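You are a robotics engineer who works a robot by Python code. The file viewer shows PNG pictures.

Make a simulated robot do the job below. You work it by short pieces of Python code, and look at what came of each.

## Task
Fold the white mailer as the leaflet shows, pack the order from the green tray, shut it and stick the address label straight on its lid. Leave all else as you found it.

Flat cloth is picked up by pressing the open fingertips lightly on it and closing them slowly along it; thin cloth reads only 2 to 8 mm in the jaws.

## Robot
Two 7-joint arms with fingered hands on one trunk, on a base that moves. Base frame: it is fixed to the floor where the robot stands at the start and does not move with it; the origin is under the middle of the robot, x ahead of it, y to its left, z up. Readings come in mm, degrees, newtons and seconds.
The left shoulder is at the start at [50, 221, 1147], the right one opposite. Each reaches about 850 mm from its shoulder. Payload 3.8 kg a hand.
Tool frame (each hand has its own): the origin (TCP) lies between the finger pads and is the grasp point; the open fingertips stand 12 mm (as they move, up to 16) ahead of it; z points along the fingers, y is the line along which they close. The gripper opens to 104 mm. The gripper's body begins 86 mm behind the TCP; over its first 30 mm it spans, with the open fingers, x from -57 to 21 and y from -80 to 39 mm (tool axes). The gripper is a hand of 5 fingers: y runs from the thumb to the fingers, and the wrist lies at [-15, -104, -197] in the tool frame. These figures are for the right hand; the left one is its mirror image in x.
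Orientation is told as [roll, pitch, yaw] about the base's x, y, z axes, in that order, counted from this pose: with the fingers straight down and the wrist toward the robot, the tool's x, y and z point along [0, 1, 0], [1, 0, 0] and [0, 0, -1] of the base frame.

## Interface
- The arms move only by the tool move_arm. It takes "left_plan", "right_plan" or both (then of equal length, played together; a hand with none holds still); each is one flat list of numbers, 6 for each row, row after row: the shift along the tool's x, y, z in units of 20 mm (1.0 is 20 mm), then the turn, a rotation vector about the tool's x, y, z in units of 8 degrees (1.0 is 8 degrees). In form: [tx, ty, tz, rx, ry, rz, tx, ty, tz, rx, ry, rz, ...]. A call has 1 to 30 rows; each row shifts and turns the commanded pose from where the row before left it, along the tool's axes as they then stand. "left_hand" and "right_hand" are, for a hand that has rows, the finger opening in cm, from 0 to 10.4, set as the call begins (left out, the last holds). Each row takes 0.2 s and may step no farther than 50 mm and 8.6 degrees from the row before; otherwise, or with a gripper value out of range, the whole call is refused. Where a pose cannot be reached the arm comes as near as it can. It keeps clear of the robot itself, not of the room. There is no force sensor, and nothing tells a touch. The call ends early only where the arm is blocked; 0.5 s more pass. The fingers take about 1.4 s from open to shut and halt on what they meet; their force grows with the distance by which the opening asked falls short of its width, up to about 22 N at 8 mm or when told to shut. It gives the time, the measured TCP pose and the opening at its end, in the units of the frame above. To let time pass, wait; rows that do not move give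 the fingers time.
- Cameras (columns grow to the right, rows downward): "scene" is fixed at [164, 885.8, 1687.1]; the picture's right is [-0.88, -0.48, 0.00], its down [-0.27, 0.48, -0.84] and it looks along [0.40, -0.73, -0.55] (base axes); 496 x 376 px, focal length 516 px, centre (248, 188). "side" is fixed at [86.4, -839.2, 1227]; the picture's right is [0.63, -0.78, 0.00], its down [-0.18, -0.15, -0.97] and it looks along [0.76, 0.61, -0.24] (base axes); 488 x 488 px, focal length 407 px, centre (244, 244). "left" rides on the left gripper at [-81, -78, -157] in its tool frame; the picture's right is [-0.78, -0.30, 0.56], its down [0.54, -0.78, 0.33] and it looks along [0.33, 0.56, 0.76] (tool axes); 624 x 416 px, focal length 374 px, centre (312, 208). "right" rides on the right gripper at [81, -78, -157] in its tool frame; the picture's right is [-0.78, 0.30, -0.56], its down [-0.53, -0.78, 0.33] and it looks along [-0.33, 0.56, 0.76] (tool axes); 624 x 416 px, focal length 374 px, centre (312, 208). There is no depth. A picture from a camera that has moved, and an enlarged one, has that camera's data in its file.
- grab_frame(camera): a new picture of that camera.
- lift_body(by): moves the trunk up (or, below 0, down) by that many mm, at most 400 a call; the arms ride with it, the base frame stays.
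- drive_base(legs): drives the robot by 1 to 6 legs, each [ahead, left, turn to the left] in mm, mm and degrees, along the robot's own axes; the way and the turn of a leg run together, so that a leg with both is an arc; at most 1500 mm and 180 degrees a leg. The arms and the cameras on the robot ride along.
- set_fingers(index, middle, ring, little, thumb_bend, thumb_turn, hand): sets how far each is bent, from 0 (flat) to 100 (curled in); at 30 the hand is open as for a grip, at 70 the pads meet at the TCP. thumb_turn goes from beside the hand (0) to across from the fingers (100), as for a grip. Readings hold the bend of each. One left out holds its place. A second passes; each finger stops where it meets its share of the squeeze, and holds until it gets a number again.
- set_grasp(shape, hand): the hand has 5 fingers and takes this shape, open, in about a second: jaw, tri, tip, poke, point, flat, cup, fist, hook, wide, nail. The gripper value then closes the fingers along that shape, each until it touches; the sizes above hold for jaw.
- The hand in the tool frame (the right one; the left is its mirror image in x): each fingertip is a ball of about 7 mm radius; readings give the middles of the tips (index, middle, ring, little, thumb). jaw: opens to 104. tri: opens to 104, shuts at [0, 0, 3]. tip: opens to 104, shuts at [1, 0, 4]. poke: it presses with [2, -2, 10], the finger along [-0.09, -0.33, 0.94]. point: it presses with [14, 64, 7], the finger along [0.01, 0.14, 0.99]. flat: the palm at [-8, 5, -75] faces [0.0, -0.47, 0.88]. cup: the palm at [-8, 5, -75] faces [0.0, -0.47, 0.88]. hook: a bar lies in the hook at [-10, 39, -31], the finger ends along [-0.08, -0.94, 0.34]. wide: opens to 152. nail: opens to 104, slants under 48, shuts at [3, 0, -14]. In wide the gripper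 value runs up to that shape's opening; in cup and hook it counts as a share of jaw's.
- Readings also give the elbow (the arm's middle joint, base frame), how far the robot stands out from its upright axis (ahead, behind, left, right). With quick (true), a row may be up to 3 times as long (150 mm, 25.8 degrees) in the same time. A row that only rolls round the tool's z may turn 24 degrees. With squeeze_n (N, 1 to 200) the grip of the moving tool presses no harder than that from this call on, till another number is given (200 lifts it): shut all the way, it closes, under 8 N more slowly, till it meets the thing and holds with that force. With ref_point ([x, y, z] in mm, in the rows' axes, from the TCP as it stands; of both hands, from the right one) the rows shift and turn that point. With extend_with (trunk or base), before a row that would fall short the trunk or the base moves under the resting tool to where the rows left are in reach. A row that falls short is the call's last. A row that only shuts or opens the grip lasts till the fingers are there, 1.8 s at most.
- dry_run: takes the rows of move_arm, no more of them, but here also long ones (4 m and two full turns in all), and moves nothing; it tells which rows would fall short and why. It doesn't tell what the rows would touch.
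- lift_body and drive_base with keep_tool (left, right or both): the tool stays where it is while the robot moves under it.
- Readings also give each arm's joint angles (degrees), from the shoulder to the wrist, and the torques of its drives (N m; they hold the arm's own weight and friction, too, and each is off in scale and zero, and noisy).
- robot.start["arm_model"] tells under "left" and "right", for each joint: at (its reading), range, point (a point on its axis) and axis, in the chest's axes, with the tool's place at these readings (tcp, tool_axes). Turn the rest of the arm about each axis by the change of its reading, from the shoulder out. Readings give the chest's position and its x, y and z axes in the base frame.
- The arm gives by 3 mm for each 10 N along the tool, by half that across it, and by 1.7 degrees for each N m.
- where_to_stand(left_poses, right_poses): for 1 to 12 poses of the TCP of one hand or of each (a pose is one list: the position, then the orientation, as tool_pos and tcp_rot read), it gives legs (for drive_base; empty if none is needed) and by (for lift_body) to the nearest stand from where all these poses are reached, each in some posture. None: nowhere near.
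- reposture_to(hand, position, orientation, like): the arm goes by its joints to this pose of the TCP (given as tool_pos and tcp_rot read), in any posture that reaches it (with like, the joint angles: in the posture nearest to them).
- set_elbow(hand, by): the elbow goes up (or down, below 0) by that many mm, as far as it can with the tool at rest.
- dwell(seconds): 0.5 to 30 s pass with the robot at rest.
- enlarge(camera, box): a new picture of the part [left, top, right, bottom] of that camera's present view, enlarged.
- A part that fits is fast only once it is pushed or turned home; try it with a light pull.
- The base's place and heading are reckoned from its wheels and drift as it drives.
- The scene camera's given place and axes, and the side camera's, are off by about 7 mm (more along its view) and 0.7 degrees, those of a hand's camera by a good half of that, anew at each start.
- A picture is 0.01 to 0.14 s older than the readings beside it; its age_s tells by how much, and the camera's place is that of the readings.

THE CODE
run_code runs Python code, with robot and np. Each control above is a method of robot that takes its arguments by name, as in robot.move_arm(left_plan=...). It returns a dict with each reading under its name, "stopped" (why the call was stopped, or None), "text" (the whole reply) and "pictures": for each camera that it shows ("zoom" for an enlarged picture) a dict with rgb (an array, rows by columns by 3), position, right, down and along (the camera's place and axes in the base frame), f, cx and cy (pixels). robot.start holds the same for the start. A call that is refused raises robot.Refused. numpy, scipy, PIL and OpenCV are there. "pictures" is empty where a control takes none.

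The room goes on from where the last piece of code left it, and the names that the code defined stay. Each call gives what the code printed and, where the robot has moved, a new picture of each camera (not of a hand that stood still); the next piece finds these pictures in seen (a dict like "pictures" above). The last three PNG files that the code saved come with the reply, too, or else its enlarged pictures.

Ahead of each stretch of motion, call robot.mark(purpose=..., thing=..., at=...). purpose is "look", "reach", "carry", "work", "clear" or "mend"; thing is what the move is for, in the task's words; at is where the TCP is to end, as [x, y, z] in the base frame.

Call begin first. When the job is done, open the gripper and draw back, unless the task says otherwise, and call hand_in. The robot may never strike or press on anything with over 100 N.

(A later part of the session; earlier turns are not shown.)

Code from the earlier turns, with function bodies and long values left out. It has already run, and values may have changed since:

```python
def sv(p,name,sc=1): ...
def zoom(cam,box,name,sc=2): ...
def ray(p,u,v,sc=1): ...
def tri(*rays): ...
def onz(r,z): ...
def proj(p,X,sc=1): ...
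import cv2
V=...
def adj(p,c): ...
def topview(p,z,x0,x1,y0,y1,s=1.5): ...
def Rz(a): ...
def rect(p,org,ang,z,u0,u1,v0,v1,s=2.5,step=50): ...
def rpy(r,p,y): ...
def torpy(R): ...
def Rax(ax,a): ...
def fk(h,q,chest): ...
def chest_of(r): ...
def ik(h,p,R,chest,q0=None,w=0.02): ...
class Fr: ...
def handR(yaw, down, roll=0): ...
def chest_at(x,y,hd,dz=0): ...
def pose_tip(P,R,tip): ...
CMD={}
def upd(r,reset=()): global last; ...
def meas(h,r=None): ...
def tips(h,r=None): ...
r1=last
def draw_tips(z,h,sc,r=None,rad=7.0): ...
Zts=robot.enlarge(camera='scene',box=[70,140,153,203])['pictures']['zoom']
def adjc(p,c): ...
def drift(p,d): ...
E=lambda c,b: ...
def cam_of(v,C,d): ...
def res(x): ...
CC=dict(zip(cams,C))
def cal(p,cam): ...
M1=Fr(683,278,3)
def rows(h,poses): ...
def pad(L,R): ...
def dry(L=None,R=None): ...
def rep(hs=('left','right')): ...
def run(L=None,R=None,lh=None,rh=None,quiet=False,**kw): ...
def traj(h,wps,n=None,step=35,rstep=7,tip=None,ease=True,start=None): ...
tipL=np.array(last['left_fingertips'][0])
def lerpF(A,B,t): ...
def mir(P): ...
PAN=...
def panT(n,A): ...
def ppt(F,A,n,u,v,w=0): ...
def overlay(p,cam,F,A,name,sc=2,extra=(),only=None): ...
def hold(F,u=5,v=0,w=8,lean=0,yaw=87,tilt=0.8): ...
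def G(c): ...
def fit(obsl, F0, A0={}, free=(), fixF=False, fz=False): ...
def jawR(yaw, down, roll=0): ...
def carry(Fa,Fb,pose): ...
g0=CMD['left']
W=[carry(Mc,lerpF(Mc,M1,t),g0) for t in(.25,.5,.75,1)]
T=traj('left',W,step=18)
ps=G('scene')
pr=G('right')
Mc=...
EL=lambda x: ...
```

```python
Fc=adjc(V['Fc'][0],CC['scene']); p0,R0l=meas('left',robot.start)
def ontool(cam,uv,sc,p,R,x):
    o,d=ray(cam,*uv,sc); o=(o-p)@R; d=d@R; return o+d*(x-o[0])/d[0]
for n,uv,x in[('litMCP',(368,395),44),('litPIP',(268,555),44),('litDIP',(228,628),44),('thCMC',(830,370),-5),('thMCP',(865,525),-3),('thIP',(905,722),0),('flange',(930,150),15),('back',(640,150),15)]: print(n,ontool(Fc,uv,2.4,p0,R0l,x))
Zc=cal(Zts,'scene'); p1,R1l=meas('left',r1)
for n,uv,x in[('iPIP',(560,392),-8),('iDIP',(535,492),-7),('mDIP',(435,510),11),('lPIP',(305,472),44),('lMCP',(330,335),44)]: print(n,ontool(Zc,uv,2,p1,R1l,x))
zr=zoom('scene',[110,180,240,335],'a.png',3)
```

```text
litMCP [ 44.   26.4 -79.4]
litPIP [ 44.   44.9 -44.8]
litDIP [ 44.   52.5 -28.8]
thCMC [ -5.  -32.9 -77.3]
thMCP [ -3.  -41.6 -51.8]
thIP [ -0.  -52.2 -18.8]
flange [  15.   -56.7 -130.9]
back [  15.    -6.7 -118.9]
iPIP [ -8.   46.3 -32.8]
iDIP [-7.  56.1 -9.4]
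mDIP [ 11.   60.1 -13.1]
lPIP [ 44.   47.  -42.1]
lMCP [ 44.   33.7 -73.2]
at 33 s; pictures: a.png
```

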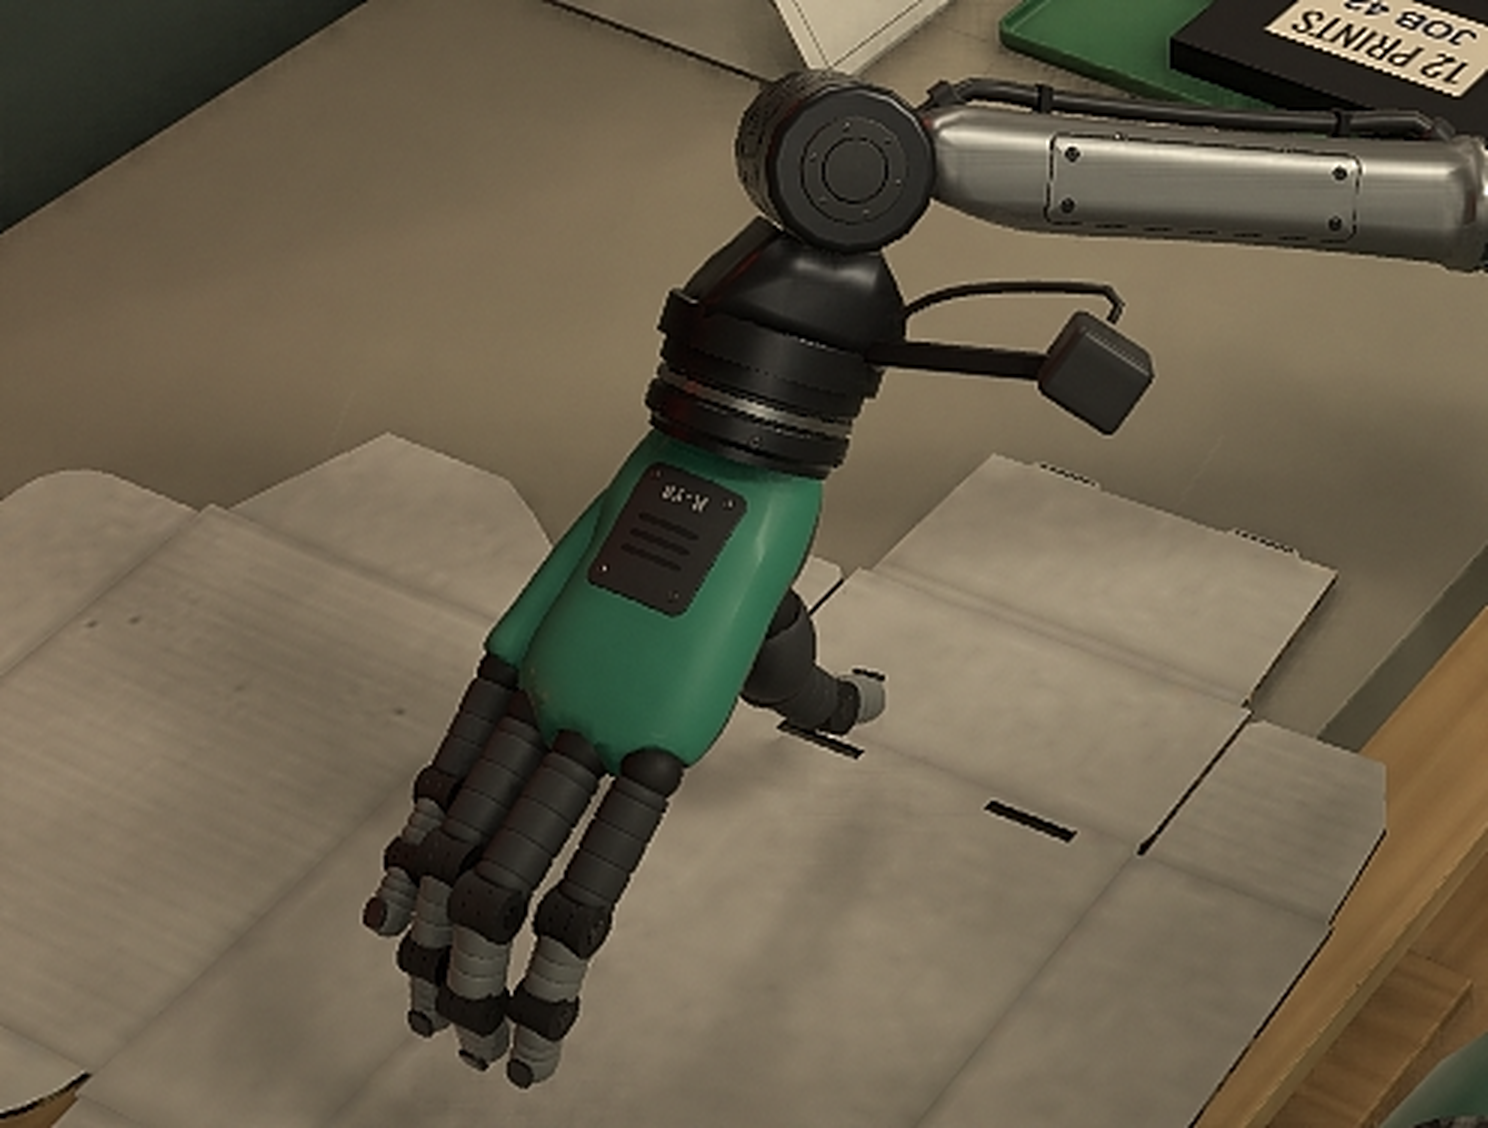

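```python
from scipy.optimize import brentq
from matplotlib.path import Path as MPath
```

```text
Traceback (most recent call last):
  File "code33", line 3, in <module>
    from matplotlib.path import Path as MPath
ModuleNotFoundError: No module named 'matplotlib'
at 33 s; pictures: none, as the robot has not moved
```

```python
MCP=np.array([[-11,26,-67],[9,29,-66],[27,27,-70],[44,26,-78.]]); FL=[83,88,84,70]
TP_POINT=[[-11.9,98.3,-28.4],[9.0,-6.9,-57.1],[25.5,-8.7,-63.5],[36.1,-10.3,-66.6],[-4.1,-34.7,2.8]]
TP_JAW=np.array(robot.start['left_fingertips'])
def spheres(h,tp):
    tp=np.array(tp,float).copy()
    if h=='right': tp[:,0]*=-1
    S=[];N=[]
    for i,nm in enumerate(['index','middle','ring','little']):
        a,b=MCP[i],tp[i]; c=np.linalg.norm(b-a); L=FL[i]*(1 if c>60 else 0.95); e=(b-a)/c
        d=np.cross(e,[1,0,0]); d/=np.linalg.norm(d)
        th=brentq(lambda t:np.sin(t)/t-c/L,1e-4,3.1) if c<L-.1 else 1e-3
        Rr=c/2/np.sin(th)
        for t in np.linspace(0,1,9):
            an=-th+2*th*t; S.append([*((a+b)/2+e*Rr*np.sin(an)+d*Rr*(np.cos(an)-np.cos(th))),10.5-3*t if t<1 else 7]); N.append(nm+('_tip' if t==1 else ''))
    a=np.array([-5,-25,-100.])
    for t in np.linspace(0,1,9): S.append([*(a+(tp[4]-a)*t),19-11*t if t<1 else 7.5]); N.append('thumb'+('_tip' if t==1 else ''))
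    for i in range(4):
        for t in np.linspace(.15,1,6):
            b=np.array([15+(i-1.5)*11,-40,-122.]); S.append([*(MCP[i]*(1-t)+b*t),13+6*t]); N.append('palm')
    for t in np.linspace(0,1,4): S.append([*(np.array([15,-55,-145.])*(1-t)+np.array([15,-104,-197.])*t),40]); N.append('wrist')
    S.append([-86,-86,-168,23]); N.append('cam'); S.append([-50,-80,-165,8]); N.append('cam')
    S=np.array(S)
    if h=='right': S[:,0]*=-1
    return S,np.array(N)
def world(h,pose,tp):
    S,N=spheres(h,tp); return pose[0]+S[:,:3]@pose[1].T,S[:,3],N
def pdist(poly,X):
    P=np.array(poly,np.float32).reshape(-1,1,2)
    d=np.array([max(0,-cv2.pointPolygonTest(P,(float(x[0]),float(x[1])),True)) for x in X])
    return np.hypot(d,X[:,2]+1.5)-1.5
TABLE=[(592,381),(1130,351),(1105,-760),(866,-753),(551,-421)]
def clr(h,pose,tp,F,A,thr=8,other=None):
    X,rad,N=world(h,pose,tp); Y=F.inv(X); out=[]
    for n in PAN:
        R,t=panT(n,A); d=pdist(PAN[n][3],(Y-t)@R)-rad
        m=d<thr
        for nm in dict.fromkeys(N[m]): out.append(f"{n}:{nm} {d[N==nm].min():.0f}")
    Z=X.copy(); Z[:,2]=np.maximum(Z[:,2]-850,0)+np.minimum(Z[:,2]-820,0)-1.5; d=pdist(TABLE,Z)+1.5-rad
    if d.min()<thr: out.append(f"TABLE:{N[d.argmin()]} {d.min():.0f}")
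    if other is not None:
        X2,r2,N2=other; D=np.linalg.norm(X[:,None]-X2[None],axis=2)-rad[:,None]-r2[None]
        i,j=np.unravel_index(D.argmin(),D.shape)
        if D.min()<20: out.append(f"HAND:{N[i]}-{N2[j]} {D.min():.0f}")
    return out
def arcpt(F,A,n,ang,u,v,off=10):
    B=dict(A); B[n]=ang; return ppt(F,B,n,u,v,-off)
ch=chest_of(last)
Hh=hold(Mc,u=-3,v=-20,w=-11,tilt=1); oth=world('right',Hh,last['right_fingertips'])
for yaw,roll in[(-60,-90),(-55,-45),(-65,-60)]:
  print(yaw,roll); q=last['left_joint angles']
  for a,dn in[(-5,5),(0,5),(30,10),(60,15),(90,25),(125,30)]:
    P=pose_tip(arcpt(Mc,{},'F',a,-128,65),handR(yaw,dn,roll),tipL); q,e,pts=ik('left',*P,ch,q)
    print(a,round(e),q.round(0),pts[5].round(0),clr('left',P,TP_POINT,Mc,{'F':max(a,0)},other=oth))
```

```text
-60 -90
-5 0 [-30.  49.  -8. 119. 135. -50. -22.] [460. 594. 834.] ['F:index -1', 'F:index_tip 5', 'eFL:index -0']
0 0 [-30.  50.  -8. 120. 136. -49. -22.] [459. 594. 839.] ['F:index -5', 'F:index_tip 0', 'eFL:index -3']
30 0 [-36.  58.  -1. 129. 135. -43. -13.] [462. 594. 889.] ['F:index -1', 'F:index_tip 0', 'eFL:index 3']
60 0 [-38.  66.   6. 134. 135. -38.  -2.] [479. 592. 935.] ['F:index 0', 'F:index_tip 0']
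90 0 [-39.  79.  15. 137. 133. -33.  18.] [510. 582. 991.] ['F:index 2', 'F:index_tip 0']
125 0 [-43.  95.  22. 132. 148. -28.  14.] [ 546.  575. 1008.] ['F:index 4', 'F:index_tip -0']
-55 -45
-5 0 [-34.  14.  11. 129.  84. -66. -32.] [443. 585. 880.] ['F:index -4', 'F:index_tip 5', 'eFL:index 2']
0 0 [-35.  14.  11. 130.  84. -66. -32.] [442. 585. 884.] ['F:index -8', 'F:index_tip 0', 'eFL:index 1']
30 0 [-34.  16.  13. 138.  79. -69. -19.] [447. 581. 935.] ['F:index -2', 'F:index_tip 0', 'eFL:index 7']
60 1 [-28.  21.  14. 142.  75. -74.  -5.] [468. 576. 979.] ['F:index 0', 'F:index_tip 0']
90 3 [-14.  29.  10. 142.  72. -84.  14.] [ 506.  562. 1031.] ['F:index 2', 'F:index_tip 0']
125 0 [ -3.  32.   5. 137.  71. -89.  20.] [ 542.  551. 1048.] ['F:index 5', 'F:index_tip -0']
-65 -60
-5 0 [-27.  37.   2. 120. 107. -62. -27.] [489. 601. 864.] ['F:index -4', 'F:index_tip 5', 'eFL:index -4']
0 0 [-28.  37.   3. 121. 107. -62. -26.] [488. 601. 869.] ['F:index -9', 'F:index_tip 0', 'eFL:index -8', 'eFL:palm 8']
30 0 [-30.  42.   7. 129. 104. -60. -14.] [492. 598. 919.] ['F:index -4', 'F:index_tip 0', 'eFL:index -2']
60 0 [-26.  48.   9. 133. 102. -61.  -2.] [510. 593. 965.] ['F:index -1', 'F:index_tip 0', 'eFL:index 6']
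90 0 [-14.  57.   6. 134.  99. -64.  16.] [ 542.  579. 1019.] ['F:index 1', 'F:index_tip 0', 'eFL:little 4', 'eFL:palm 5']
125 0 [  2.  57.  -4. 128.  97. -70.  22.] [ 579.  570. 1035.] ['F:index 4', 'F:index_tip -0', 'eFL:little 6']
at 33 s; pictures: none, as the robot has not moved
```

```python
g=CMD['left']; g2=(g[0]+[1,7,0],g[1])
Mc=Fr(Mc.o[0]-1,Mc.o[1]+6,Mc.ang-0.5)
Hh=hold(Mc,u=-5,v=-22,w=-12,tilt=1)
Lp=traj('left',[g2],n=2,ease=False)+[g2]*3
Rp=traj('right',[hold(Mc,u=-5,v=-22,w=4,tilt=1)],n=3)+[hold(Mc,u=-5,v=-22,w=-6,tilt=1),Hh]
robot.mark(purpose='work',thing='white mailer',at=list(Hh[0]))
r=run(Lp,Rp)
robot.mark(purpose='clear',thing='white mailer',at=[555,560,835])
back=(g2[0]-g2[1][:,2]*75+[-5,10,-25],g2[1])
r=run(L=[g2,g2]+traj('left',[(g2[0]-g2[1][:,2]*35+[0,0,-9],g2[1]),back],step=22),lh=4.0)
overlay(G('scene'),'scene',Mc,{},'b.png',2.5); overlay(G('right'),'right',Mc,{},'a.png',2)
```

```text
t 34.8 chest [204.4, 315.3, 1152.0]
left pos [619.8 518.6 851.7] rpy [  0.7 -75.2 -35. ] err [-1.9  0.5  0.2] [ 0.  -0.3  0.1] gap 0.0 
   q [-23.6, -0.9, 26.0, 109.5, 135.8, -59.4, -117.0] tq [1.26, -0.53, 0.93, 6.26, 0.68, -0.83, -0.05] elb [147.1, 555.2, 883.4] 
   tips [[-5.6, 6.1, 3.6], [10.9, 5.5, 3.9], [28.2, 4.4, 1.0], [42.2, 1.7, -12.3], [0.1, -8.2, 3.1]]
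right pos [663.7 263.  844.7] rpy [-0.2 -1.2 87. ] err [-1.   0.6  3.7] [ 0.2 -0.3  0.2] gap 151.3 
   q [61.9, 27.5, -60.1, 90.8, 84.4, -72.0, -45.4] tq [9.24, 2.05, 8.53, 2.98, 0.14, 0.11, -0.12] elb [419.6, -51.9, 1000.3] 
   tips [[5.4, 83.4, -13.9], [-10.1, 82.9, -12.9], [-27.6, 83.9, -16.8], [-46.2, 77.9, -38.0], [0.9, -83.9, -16.0]]
t 37.8 chest [203.9, 316.2, 1150.7]
left pos [556.2 570.1 847.7] rpy [  0.4 -75.1 -34.5] err [-0.8  1.1  1.8] [ 0.  -0.1  0.3] gap 38.9 
   q [-32.1, -1.4, 33.9, 109.9, 142.2, -68.8, -116.9] tq [-1.47, 0.18, 1.38, 5.98, 0.73, -0.81, -0.15] elb [108.2, 564.8, 907.7] 
   tips [[-6.5, 27.7, 3.8], [10.8, 26.4, 4.0], [28.2, 28.1, -0.4], [41.7, 30.2, -11.7], [-0.1, -27.8, 2.5]]
at 38 s; pictures: scene, right, left, side, b.png, a.png
```

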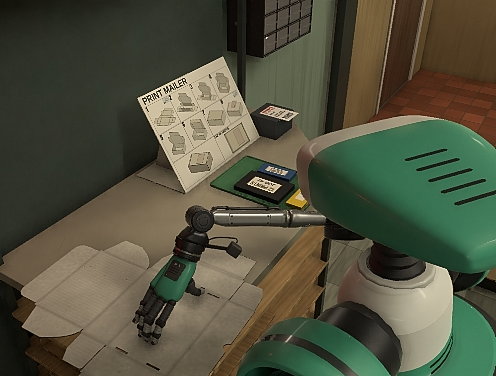

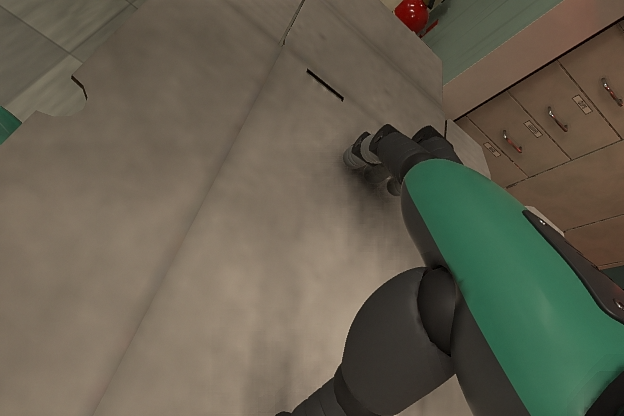

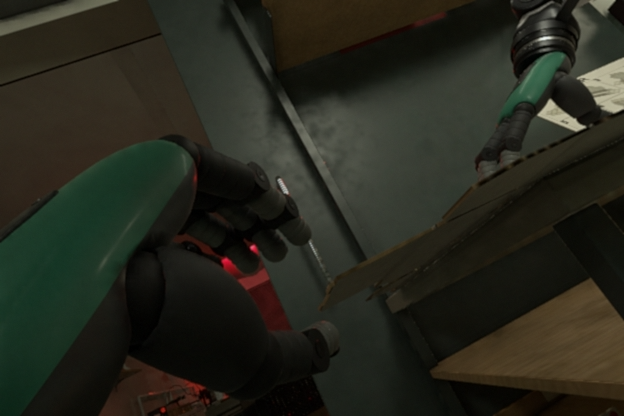

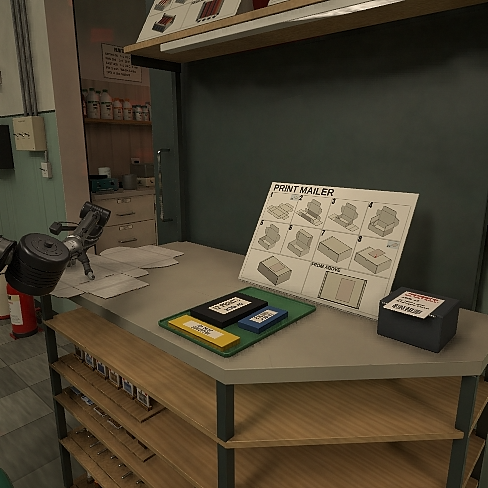

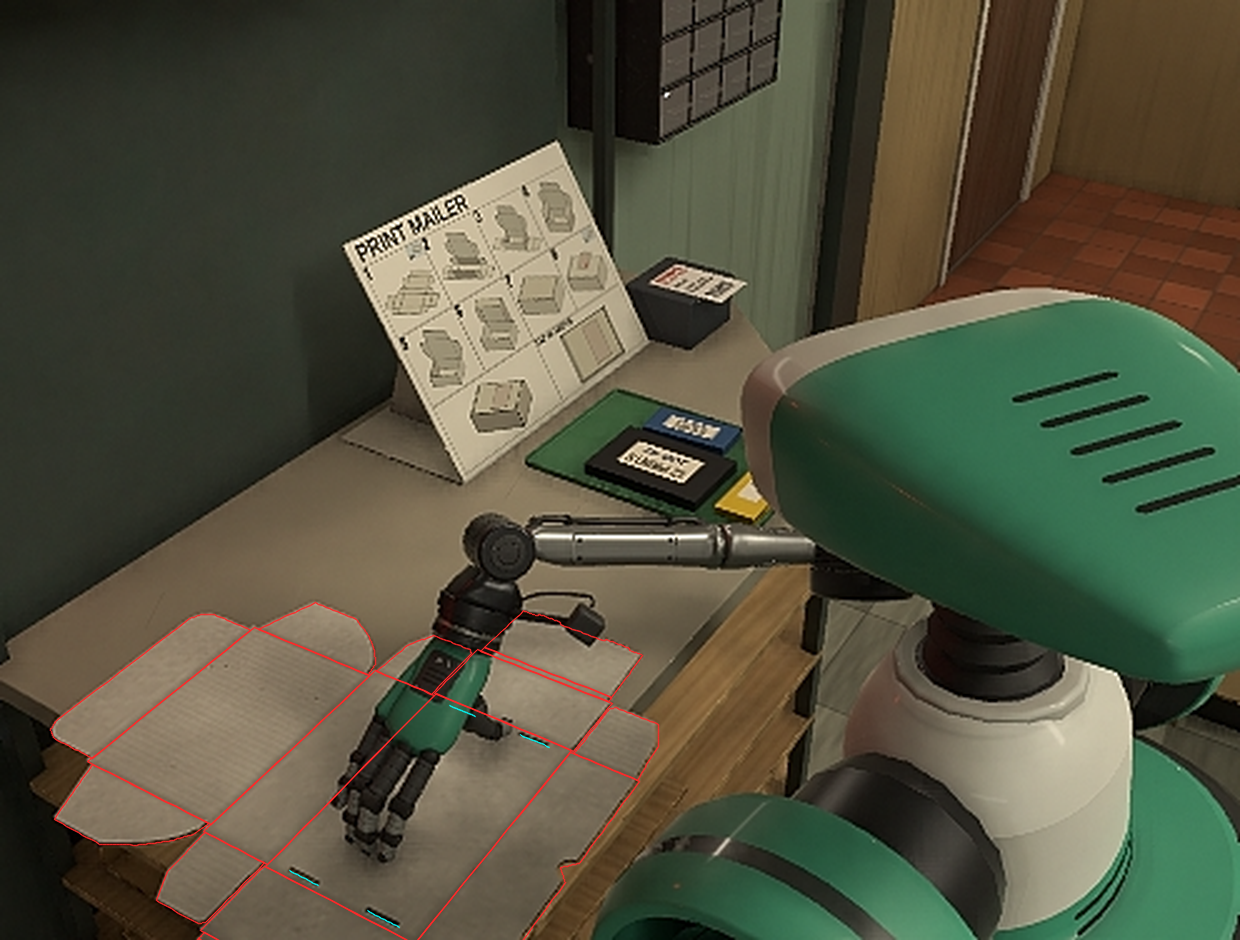

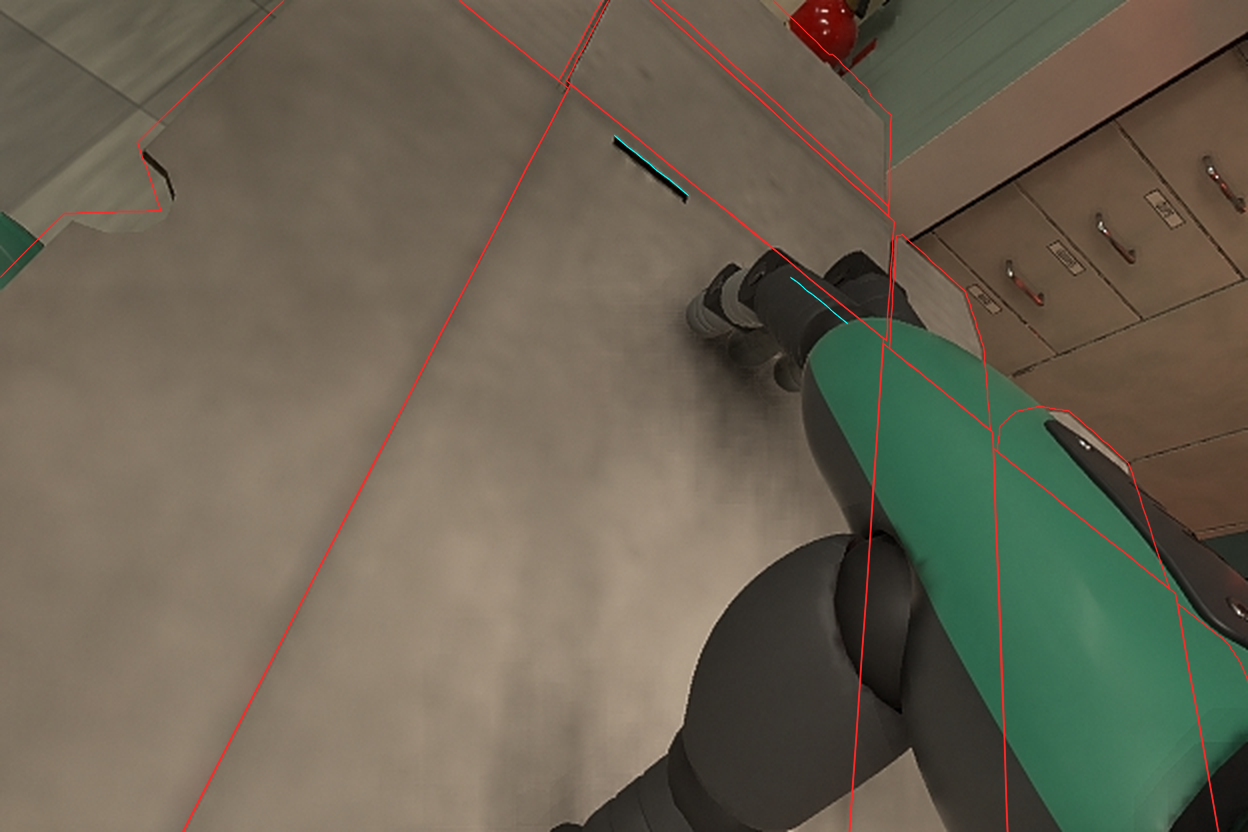

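```python
Mc=Fr(670.3,283.5,-0.2)
def chk(h,T,tp,F,A,every=1,thr=8):
    o='right' if h=='left' else 'left'
    oth=world(o,CMD[o],last[o+'_fingertips'])
    for i in range(0,len(T),every):
        Ai=A(i) if callable(A) else A
        c=clr(h,T[i],tp,F,Ai,thr,oth)
        if c: print(i,c)
def tp_(P,yaw,dn,roll=0,tip=None): return pose_tip(P,handR(yaw,dn,roll),tipL if tip is None else tip)
App=traj('left',[tp_(Mc.p(-170,215,15),-52,-10,-25),tp_(Mc.p(-165,125,-22),-60,-3,-50),tp_(arcpt(Mc,{},'F',-8,-128,70),-60,-3,-50)],tip=tipL,step=30)
angs=[0,15,30,45,60,75,90,105,120]
Arc=[tp_(arcpt(Mc,{},'F',a,-128,70),-60,np.interp(a,[0,30,90,125],[-2,4,18,24]),-50) for a in angs]
chk('left',App,TP_POINT,Mc,{}); print('arc'); chk('left',Arc,TP_POINT,Mc,lambda i:{'F':angs[i]})
r=dry(L=App+Arc)
```

```text
13 ['F:index 7']
14 ['F:index 4', 'F:index_tip 7', 'eFL:index 5']
arc
0 ['F:index -4', 'F:index_tip 0', 'eFL:index -1']
1 ['F:index -2', 'F:index_tip 0', 'eFL:index 1']
2 ['F:index -1', 'F:index_tip 0', 'eFL:index 3']
3 ['F:index -1', 'F:index_tip 0', 'eFL:index 5']
4 ['F:index 0', 'F:index_tip -0', 'eFL:index 8']
5 ['F:index 1', 'F:index_tip -0']
6 ['F:index 2', 'F:index_tip 0', 'eFL:little 6']
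7 ['F:index 3', 'F:index_tip 0', 'eFL:little 5']
8 ['F:index 4', 'F:index_tip -0', 'eFL:little 5']
24 rows: every row is in reach
left fingertips at the last pose, as now bent (base frame): [[545.0, 385.0, 883.0], [552.0, 395.0, 871.0], [562.0, 407.0, 862.0], [575.0, 420.0, 860.0], [506.0, 424.0, 883.0]]
at 38 s; pictures: scene, side
```

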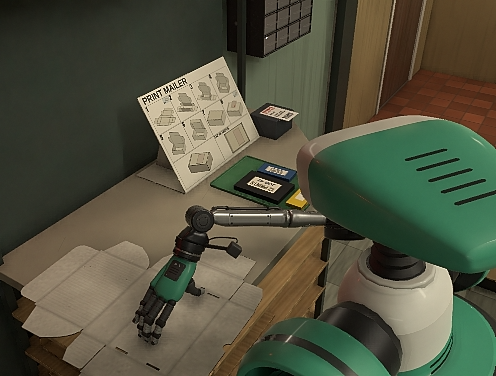

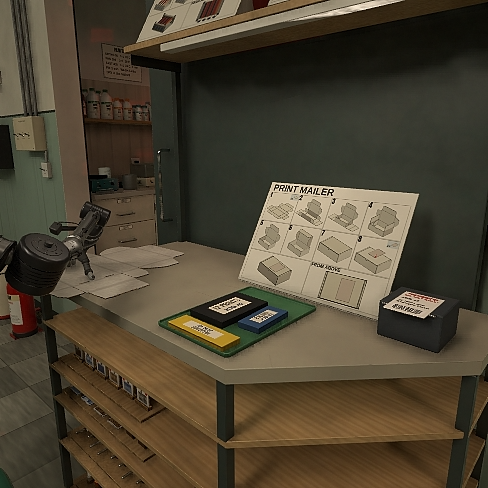

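```python
robot.mark(purpose='reach',thing='front wall of the mailer',at=list(App[-1][0]))
r=robot.set_fingers(hand='left',index=0,middle=100,ring=100,little=100,thumb_bend=50); upd(r)
r=run(L=App)
robot.mark(purpose='work',thing='front wall of the mailer',at=list(Arc[-1][0]))
r=run(L=Arc); rep(['right'])
overlay(G('scene'),'scene',Mc,{'F':120},'b.png',2.5); overlay(G('right'),'right',Mc,{'F':120},'a.png',2); overlay(G('left'),'left',Mc,{'F':120},'c.png',2)
```

```text
t 42.6 chest [203.1, 315.0, 1152.1]
left pos [468.3 392.8 779. ] rpy [-54.8 -20.2 -37.5] err [-0.3  1.3  2. ] [ 0.   0.2 -0.1] gap 108.3 
   q [-31.3, 39.4, 0.2, 117.7, 117.0, -51.7, -48.9] tq [1.18, 1.9, 2.78, 5.92, 0.63, -0.46, -0.16] elb [181.8, 730.1, 951.4] 
   tips [[-9.8, 86.0, -13.0], [9.5, -17.2, -45.5], [22.5, -20.3, -49.1], [32.9, -20.2, -47.9], [0.6, -36.1, 3.1]]
t 45.0 chest [202.1, 315.7, 1154.2]
left pos [528.  408.4 884.6] rpy [-45.1   4.1 -38.8] err [-0.9  1.   1.9] [-0.1  0.2  0.1] gap 100.2 
   q [-16.1, 80.8, 0.9, 131.9, 111.2, -39.8, 4.6] tq [6.18, 5.3, 5.25, 2.95, 0.35, 0.08, -0.22] elb [324.1, 813.2, 1096.2] 
   tips [[-10.2, 79.8, -7.5], [9.9, -7.4, -56.8], [25.1, -12.2, -60.6], [34.4, -13.8, -61.5], [1.1, -35.2, 2.3]]
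right pos [664.7 262.5 845.3] rpy [-0.1 -1.  86.8] err [-0.   0.1  4.3] [-0.  -0.2 -0. ] gap 151.3 
   q [61.8, 27.3, -60.3, 90.2, 84.2, -71.9, -45.4] tq [8.55, 2.53, 8.08, 2.69, 0.44, -0.36, -0.1] elb [421.6, -53.7, 999.0] 
   tips [[5.4, 83.4, -13.9], [-11.4, 83.7, -13.4], [-27.6, 83.9, -16.8], [-46.2, 77.9, -38.0], [-1.2, -83.5, -15.9]]
at 45 s; pictures: scene, left, side, b.png, a.png, c.png
```

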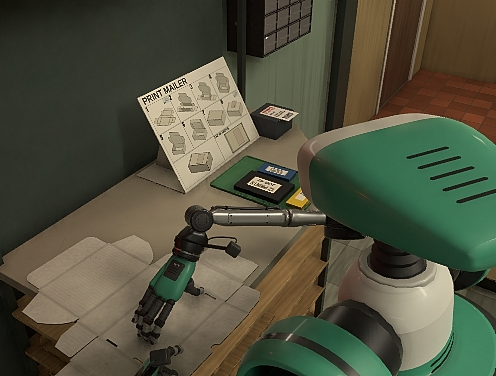

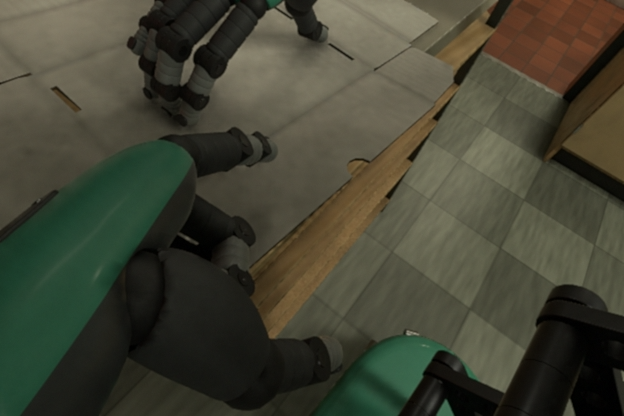

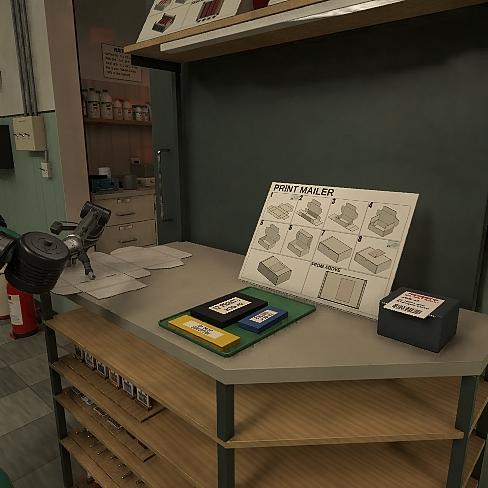

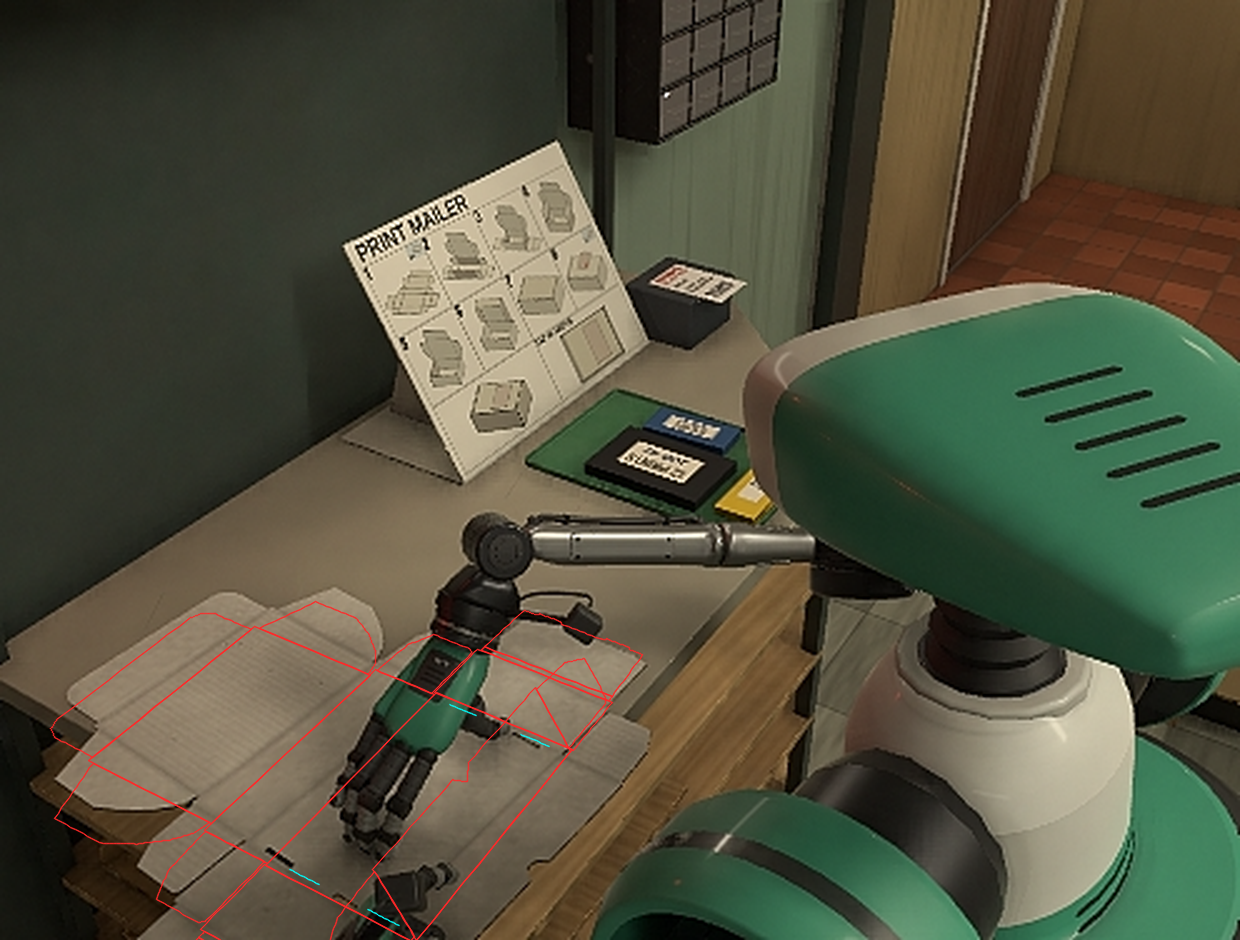

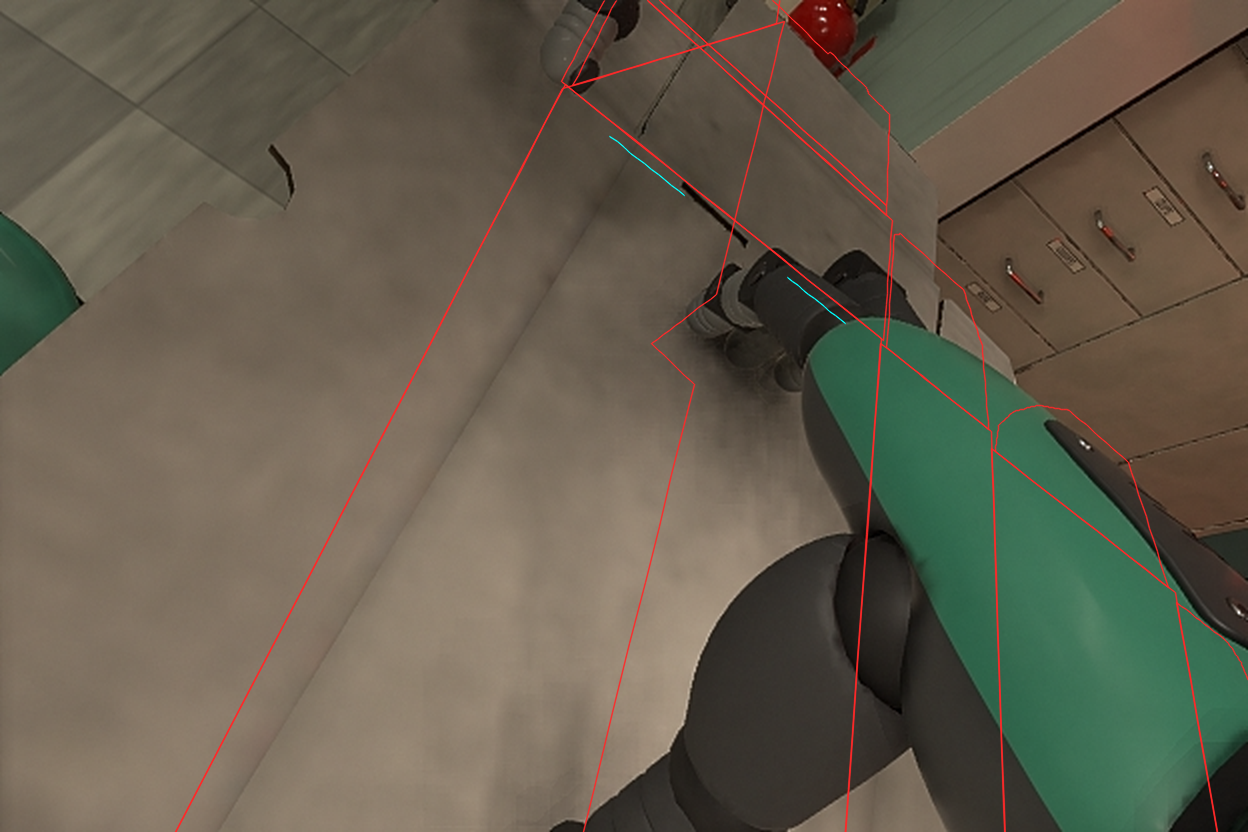

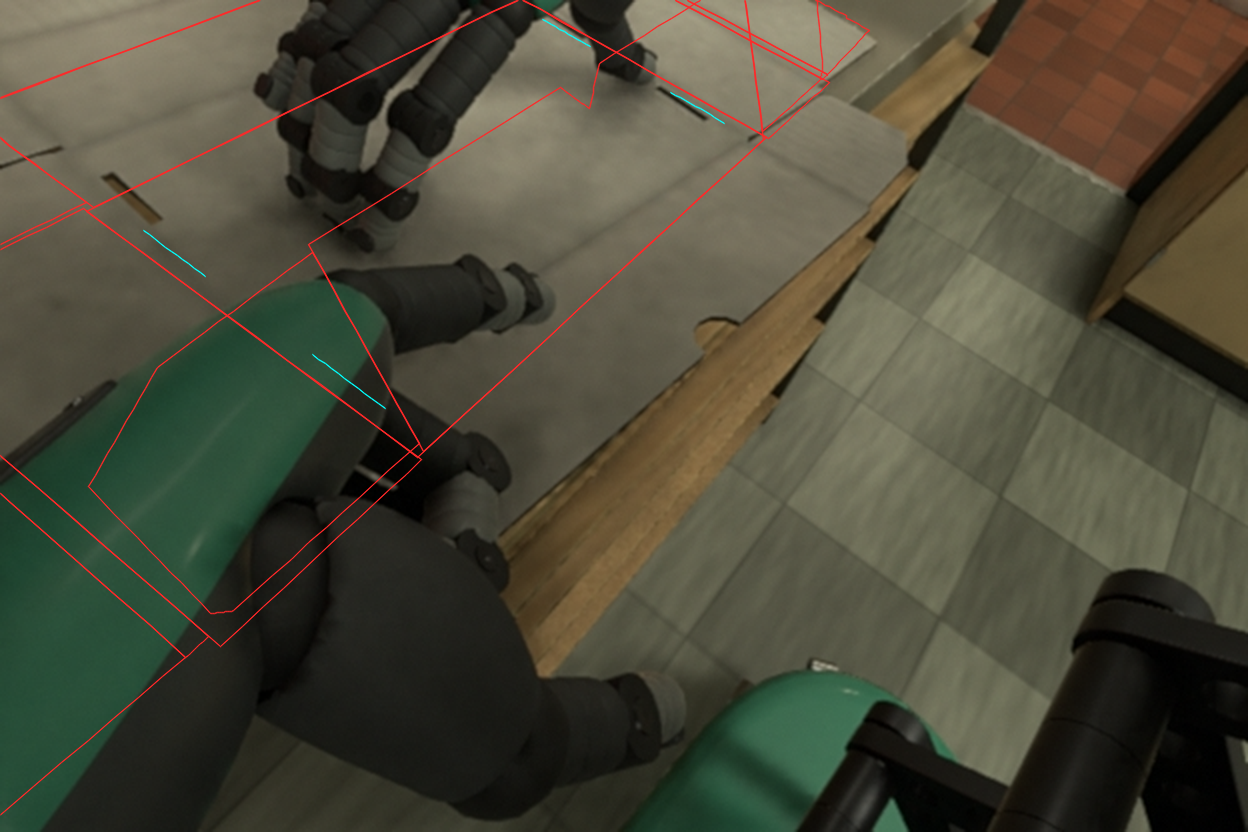

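```python
print(last['left_bend'],last['left_shape'],Mc.inv(tips('left')))
ps=G('scene'); pr=G('right'); pl=G('left')
Mc,Ac=fit([(ps,'scene',2.5,'IR',(-69,-259.5),(646,664)),(ps,'scene',2.5,'lfL',(260,165),(56,779)),(ps,'scene',2.5,'base',(54,109.5),(267,851)),(ps,'scene',2.5,'base',(24,109.5),(294,866)),(ps,'scene',2.5,'base',(-55,-109.5),(543,750)),(pr,'right',2,'F',(-144,11),(269,148)),(pr,'right',2,'F',(-144,-11),(205,203)),(pr,'right',2,'base',(-55,109.5),(683,185)),(pr,'right',2,'base',(-24,109.5),(745,244)),(pl,'left',2,'base',(54,109.5),(108,177)),(pl,'left',2,'base',(24,109.5),(156,220)),(pl,'left',2,'base',(-55,-109.5),(706,118)),(pl,'left',2,'F',(-144,11),(701,353))],Mc,free=['F'])
for x in(592,700,800,900): print(Mc.inv([x,EL(x),850]))
print(Mc.inv([592-0.05*100,381-100,850]),Mc.inv(tips('left')),Mc.inv(tips('right')))
overlay(pl,'left',Mc,Ac,'c.png',2)
```

```text
[15.0, 100.0, 99.0, 97.0, 58.0, 99.0] fingers [[ -81.    72.7   38.4]
 [-117.2  164.4   65.1]
 [-113.   178.3   57.4]
 [-110.1  185.2   51.6]
 [-170.8  145.7   31.7]]
F [688.5 282.3 853. ] -6.4 {'F': 5.9} res [ 2. -2. -1.  1.  1. -2. -0. -0. -3. -2.  2. -2. -2.  2.  2.  2.  6.  3. -3.  1. -0.  5.  1.  3.  9.  3.]
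[-106.9   87.4   -3. ]
[ 1.1 93.5 -3. ]
[101.1  99.1  -3. ]
[201.1 104.8  -3. ]
[-100.7  -12.6   -3. ] [[-106.6   62.7   38.4]
 [-152.5  150.    65.1]
 [-149.8  164.2   57.4]
 [-147.6  171.4   51.6]
 [-203.8  125.7   31.7]] [[ -31.5   60.4    7.6]
 [ -14.7   61.6    7.2]
 [   1.4   62.7   10.6]
 [  20.3   57.4   31.7]
 [ -15.6 -105.9    6.7]]
at 45 s; pictures: c.png
```

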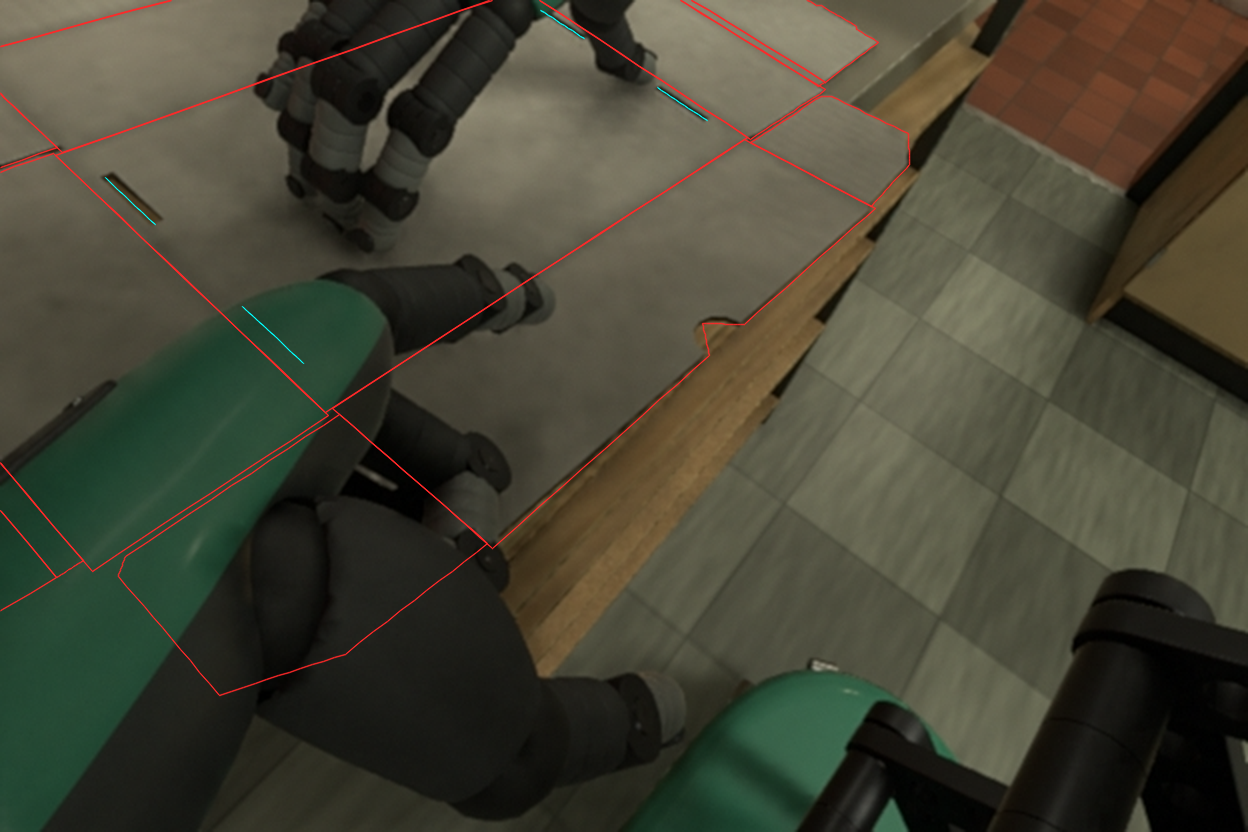

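```python
robot.mark(purpose='mend',thing='front wall of the mailer',at=list(tp_(arcpt(Mc,{},'F',-6,-127,65),-64,-2,-60)[0]))
r=robot.set_fingers(hand='left',index=0); upd(r); print(r['left_bend'])
Rt=traj('left',[tp_(Mc.p(-160,90,35),-62,12,-55),tp_(Mc.p(-172,100,0),-64,2,-60)],tip=tipL,step=22)
chk('left',Rt,TP_POINT,Mc,{'F':6}); r=dry(L=Rt)
r=run(L=Rt,squeeze_n=200); print(r['left_bend'])
```

```text
[7.0, 100.0, 100.0, 99.0, 58.0, 99.0]
7 rows: every row is in reach
left fingertips at the last pose, as now bent (base frame): [[516.0, 398.0, 846.0], [472.0, 493.0, 827.0], [480.0, 502.0, 817.0], [486.0, 508.0, 808.0], [417.0, 464.0, 801.0]]
t 48.9 chest [202.0, 315.5, 1154.2]
left pos [445.8 443.9 811. ] rpy [-62.3 -11.8 -39.3] err [0.1 0.2 1.3] [-0.1  0.1  0.1] gap 122.3 
   q [-38.0, 43.5, 11.4, 118.8, 122.5, -62.8, -39.0] tq [1.13, 3.53, 3.34, 4.81, 0.77, -0.54, -0.18] elb [176.0, 753.4, 983.5] 
   tips [[-12.4, 97.9, -26.2], [9.9, -7.4, -56.8], [22.9, -9.5, -63.3], [36.0, -10.2, -67.7], [0.4, -34.2, 2.6]]
[0.0, 100.0, 100.0, 100.0, 58.0, 99.0]
at 49 s; pictures: scene, left, side
```

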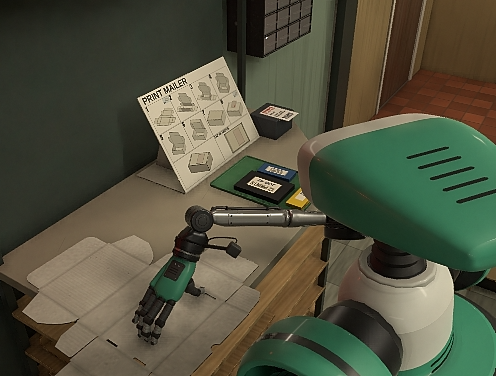

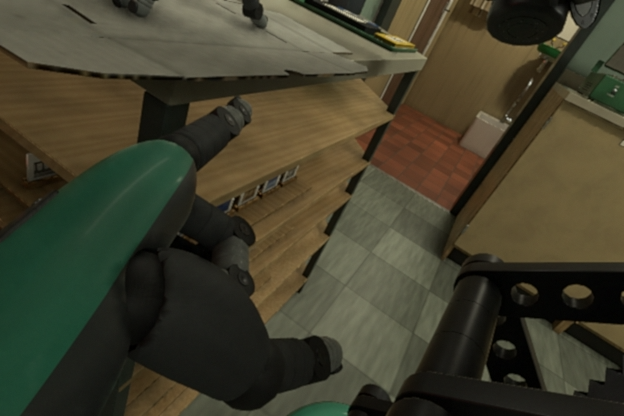

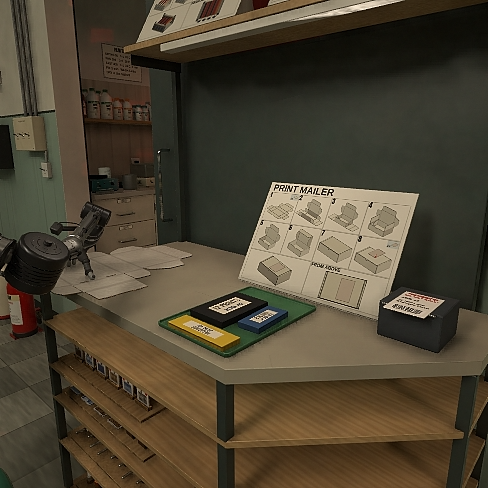

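```python
tipL=np.array([-12,98,-27.])
def fw(a,v=60,u=-126): return tp_(arcpt(Mc,{},'F',a,u,v),-64,np.interp(a,[0,30,90,125],[-4,2,16,22]),-60)
App=traj('left',[tp_(Mc.p(-155,80,-20),-64,-3,-60),fw(-6)],tip=tipL,step=16)
angs=[5,15,25,35,45]; Arc=[fw(a) for a in angs]
chk('left',App,TP_POINT,Mc,{'F':5}); chk('left',Arc,TP_POINT,Mc,lambda i:{'F':angs[i]})
robot.mark(purpose='work',thing='front wall of the mailer',at=list(fw(120)[0]))
r=run(L=App+Arc); rep(['right']); print(r['left_bend'])
overlay(G('scene'),'scene',Mc,{'F':45},'b.png',2.5); overlay(G('right'),'right',Mc,{'F':45},'a.png',2); overlay(G('left'),'left',Mc,{'F':45},'c.png',2)
```

```text
5 ['F:index 8']
0 ['F:index -2', 'F:index_tip -1', 'eFL:index 3']
1 ['F:index -2', 'F:index_tip -1', 'eFL:index 5']
2 ['F:index -1', 'F:index_tip -1', 'eFL:index 6']
3 ['F:index -1', 'F:index_tip -1', 'eFL:index 8']
4 ['F:index -1', 'F:index_tip -1']
t 51.6 chest [203.7, 315.0, 1152.1]
left pos [494.6 402.2 843.3] rpy [-60.9  -7.8 -39.4] err [-0.2  1.1 -1. ] [0.3 0.7 0.3] gap 118.6 
   q [-24.4, 50.3, 3.3, 122.6, 116.9, -55.0, -21.4] tq [5.54, 2.7, 5.28, 7.51, 1.86, 0.17, -0.36] elb [234.0, 760.9, 976.7] 
   tips [[-14.2, 95.6, -22.9], [9.9, -7.4, -56.8], [22.9, -9.5, -63.3], [36.0, -10.2, -67.7], [0.4, -34.2, 2.6]]
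right pos [664.6 262.5 846.3] rpy [-0.2 -1.4 86.8] err [-0.1  0.1  5.3] [ 0.4 -0.3 -0. ] gap 151.3 
   q [61.9, 27.5, -59.9, 90.7, 84.5, -72.0, -45.3] tq [7.37, 2.98, 5.77, 2.1, 0.03, -0.26, -0.09] elb [420.5, -52.9, 1000.0] 
   tips [[5.4, 83.4, -13.9], [-10.7, 82.9, -14.1], [-27.6, 83.9, -16.8], [-46.2, 77.9, -38.0], [0.2, -85.0, -16.8]]
[0.0, 100.0, 100.0, 100.0, 58.0, 99.0]
at 52 s; pictures: scene, right, left, side, b.png, a.png, c.png
```

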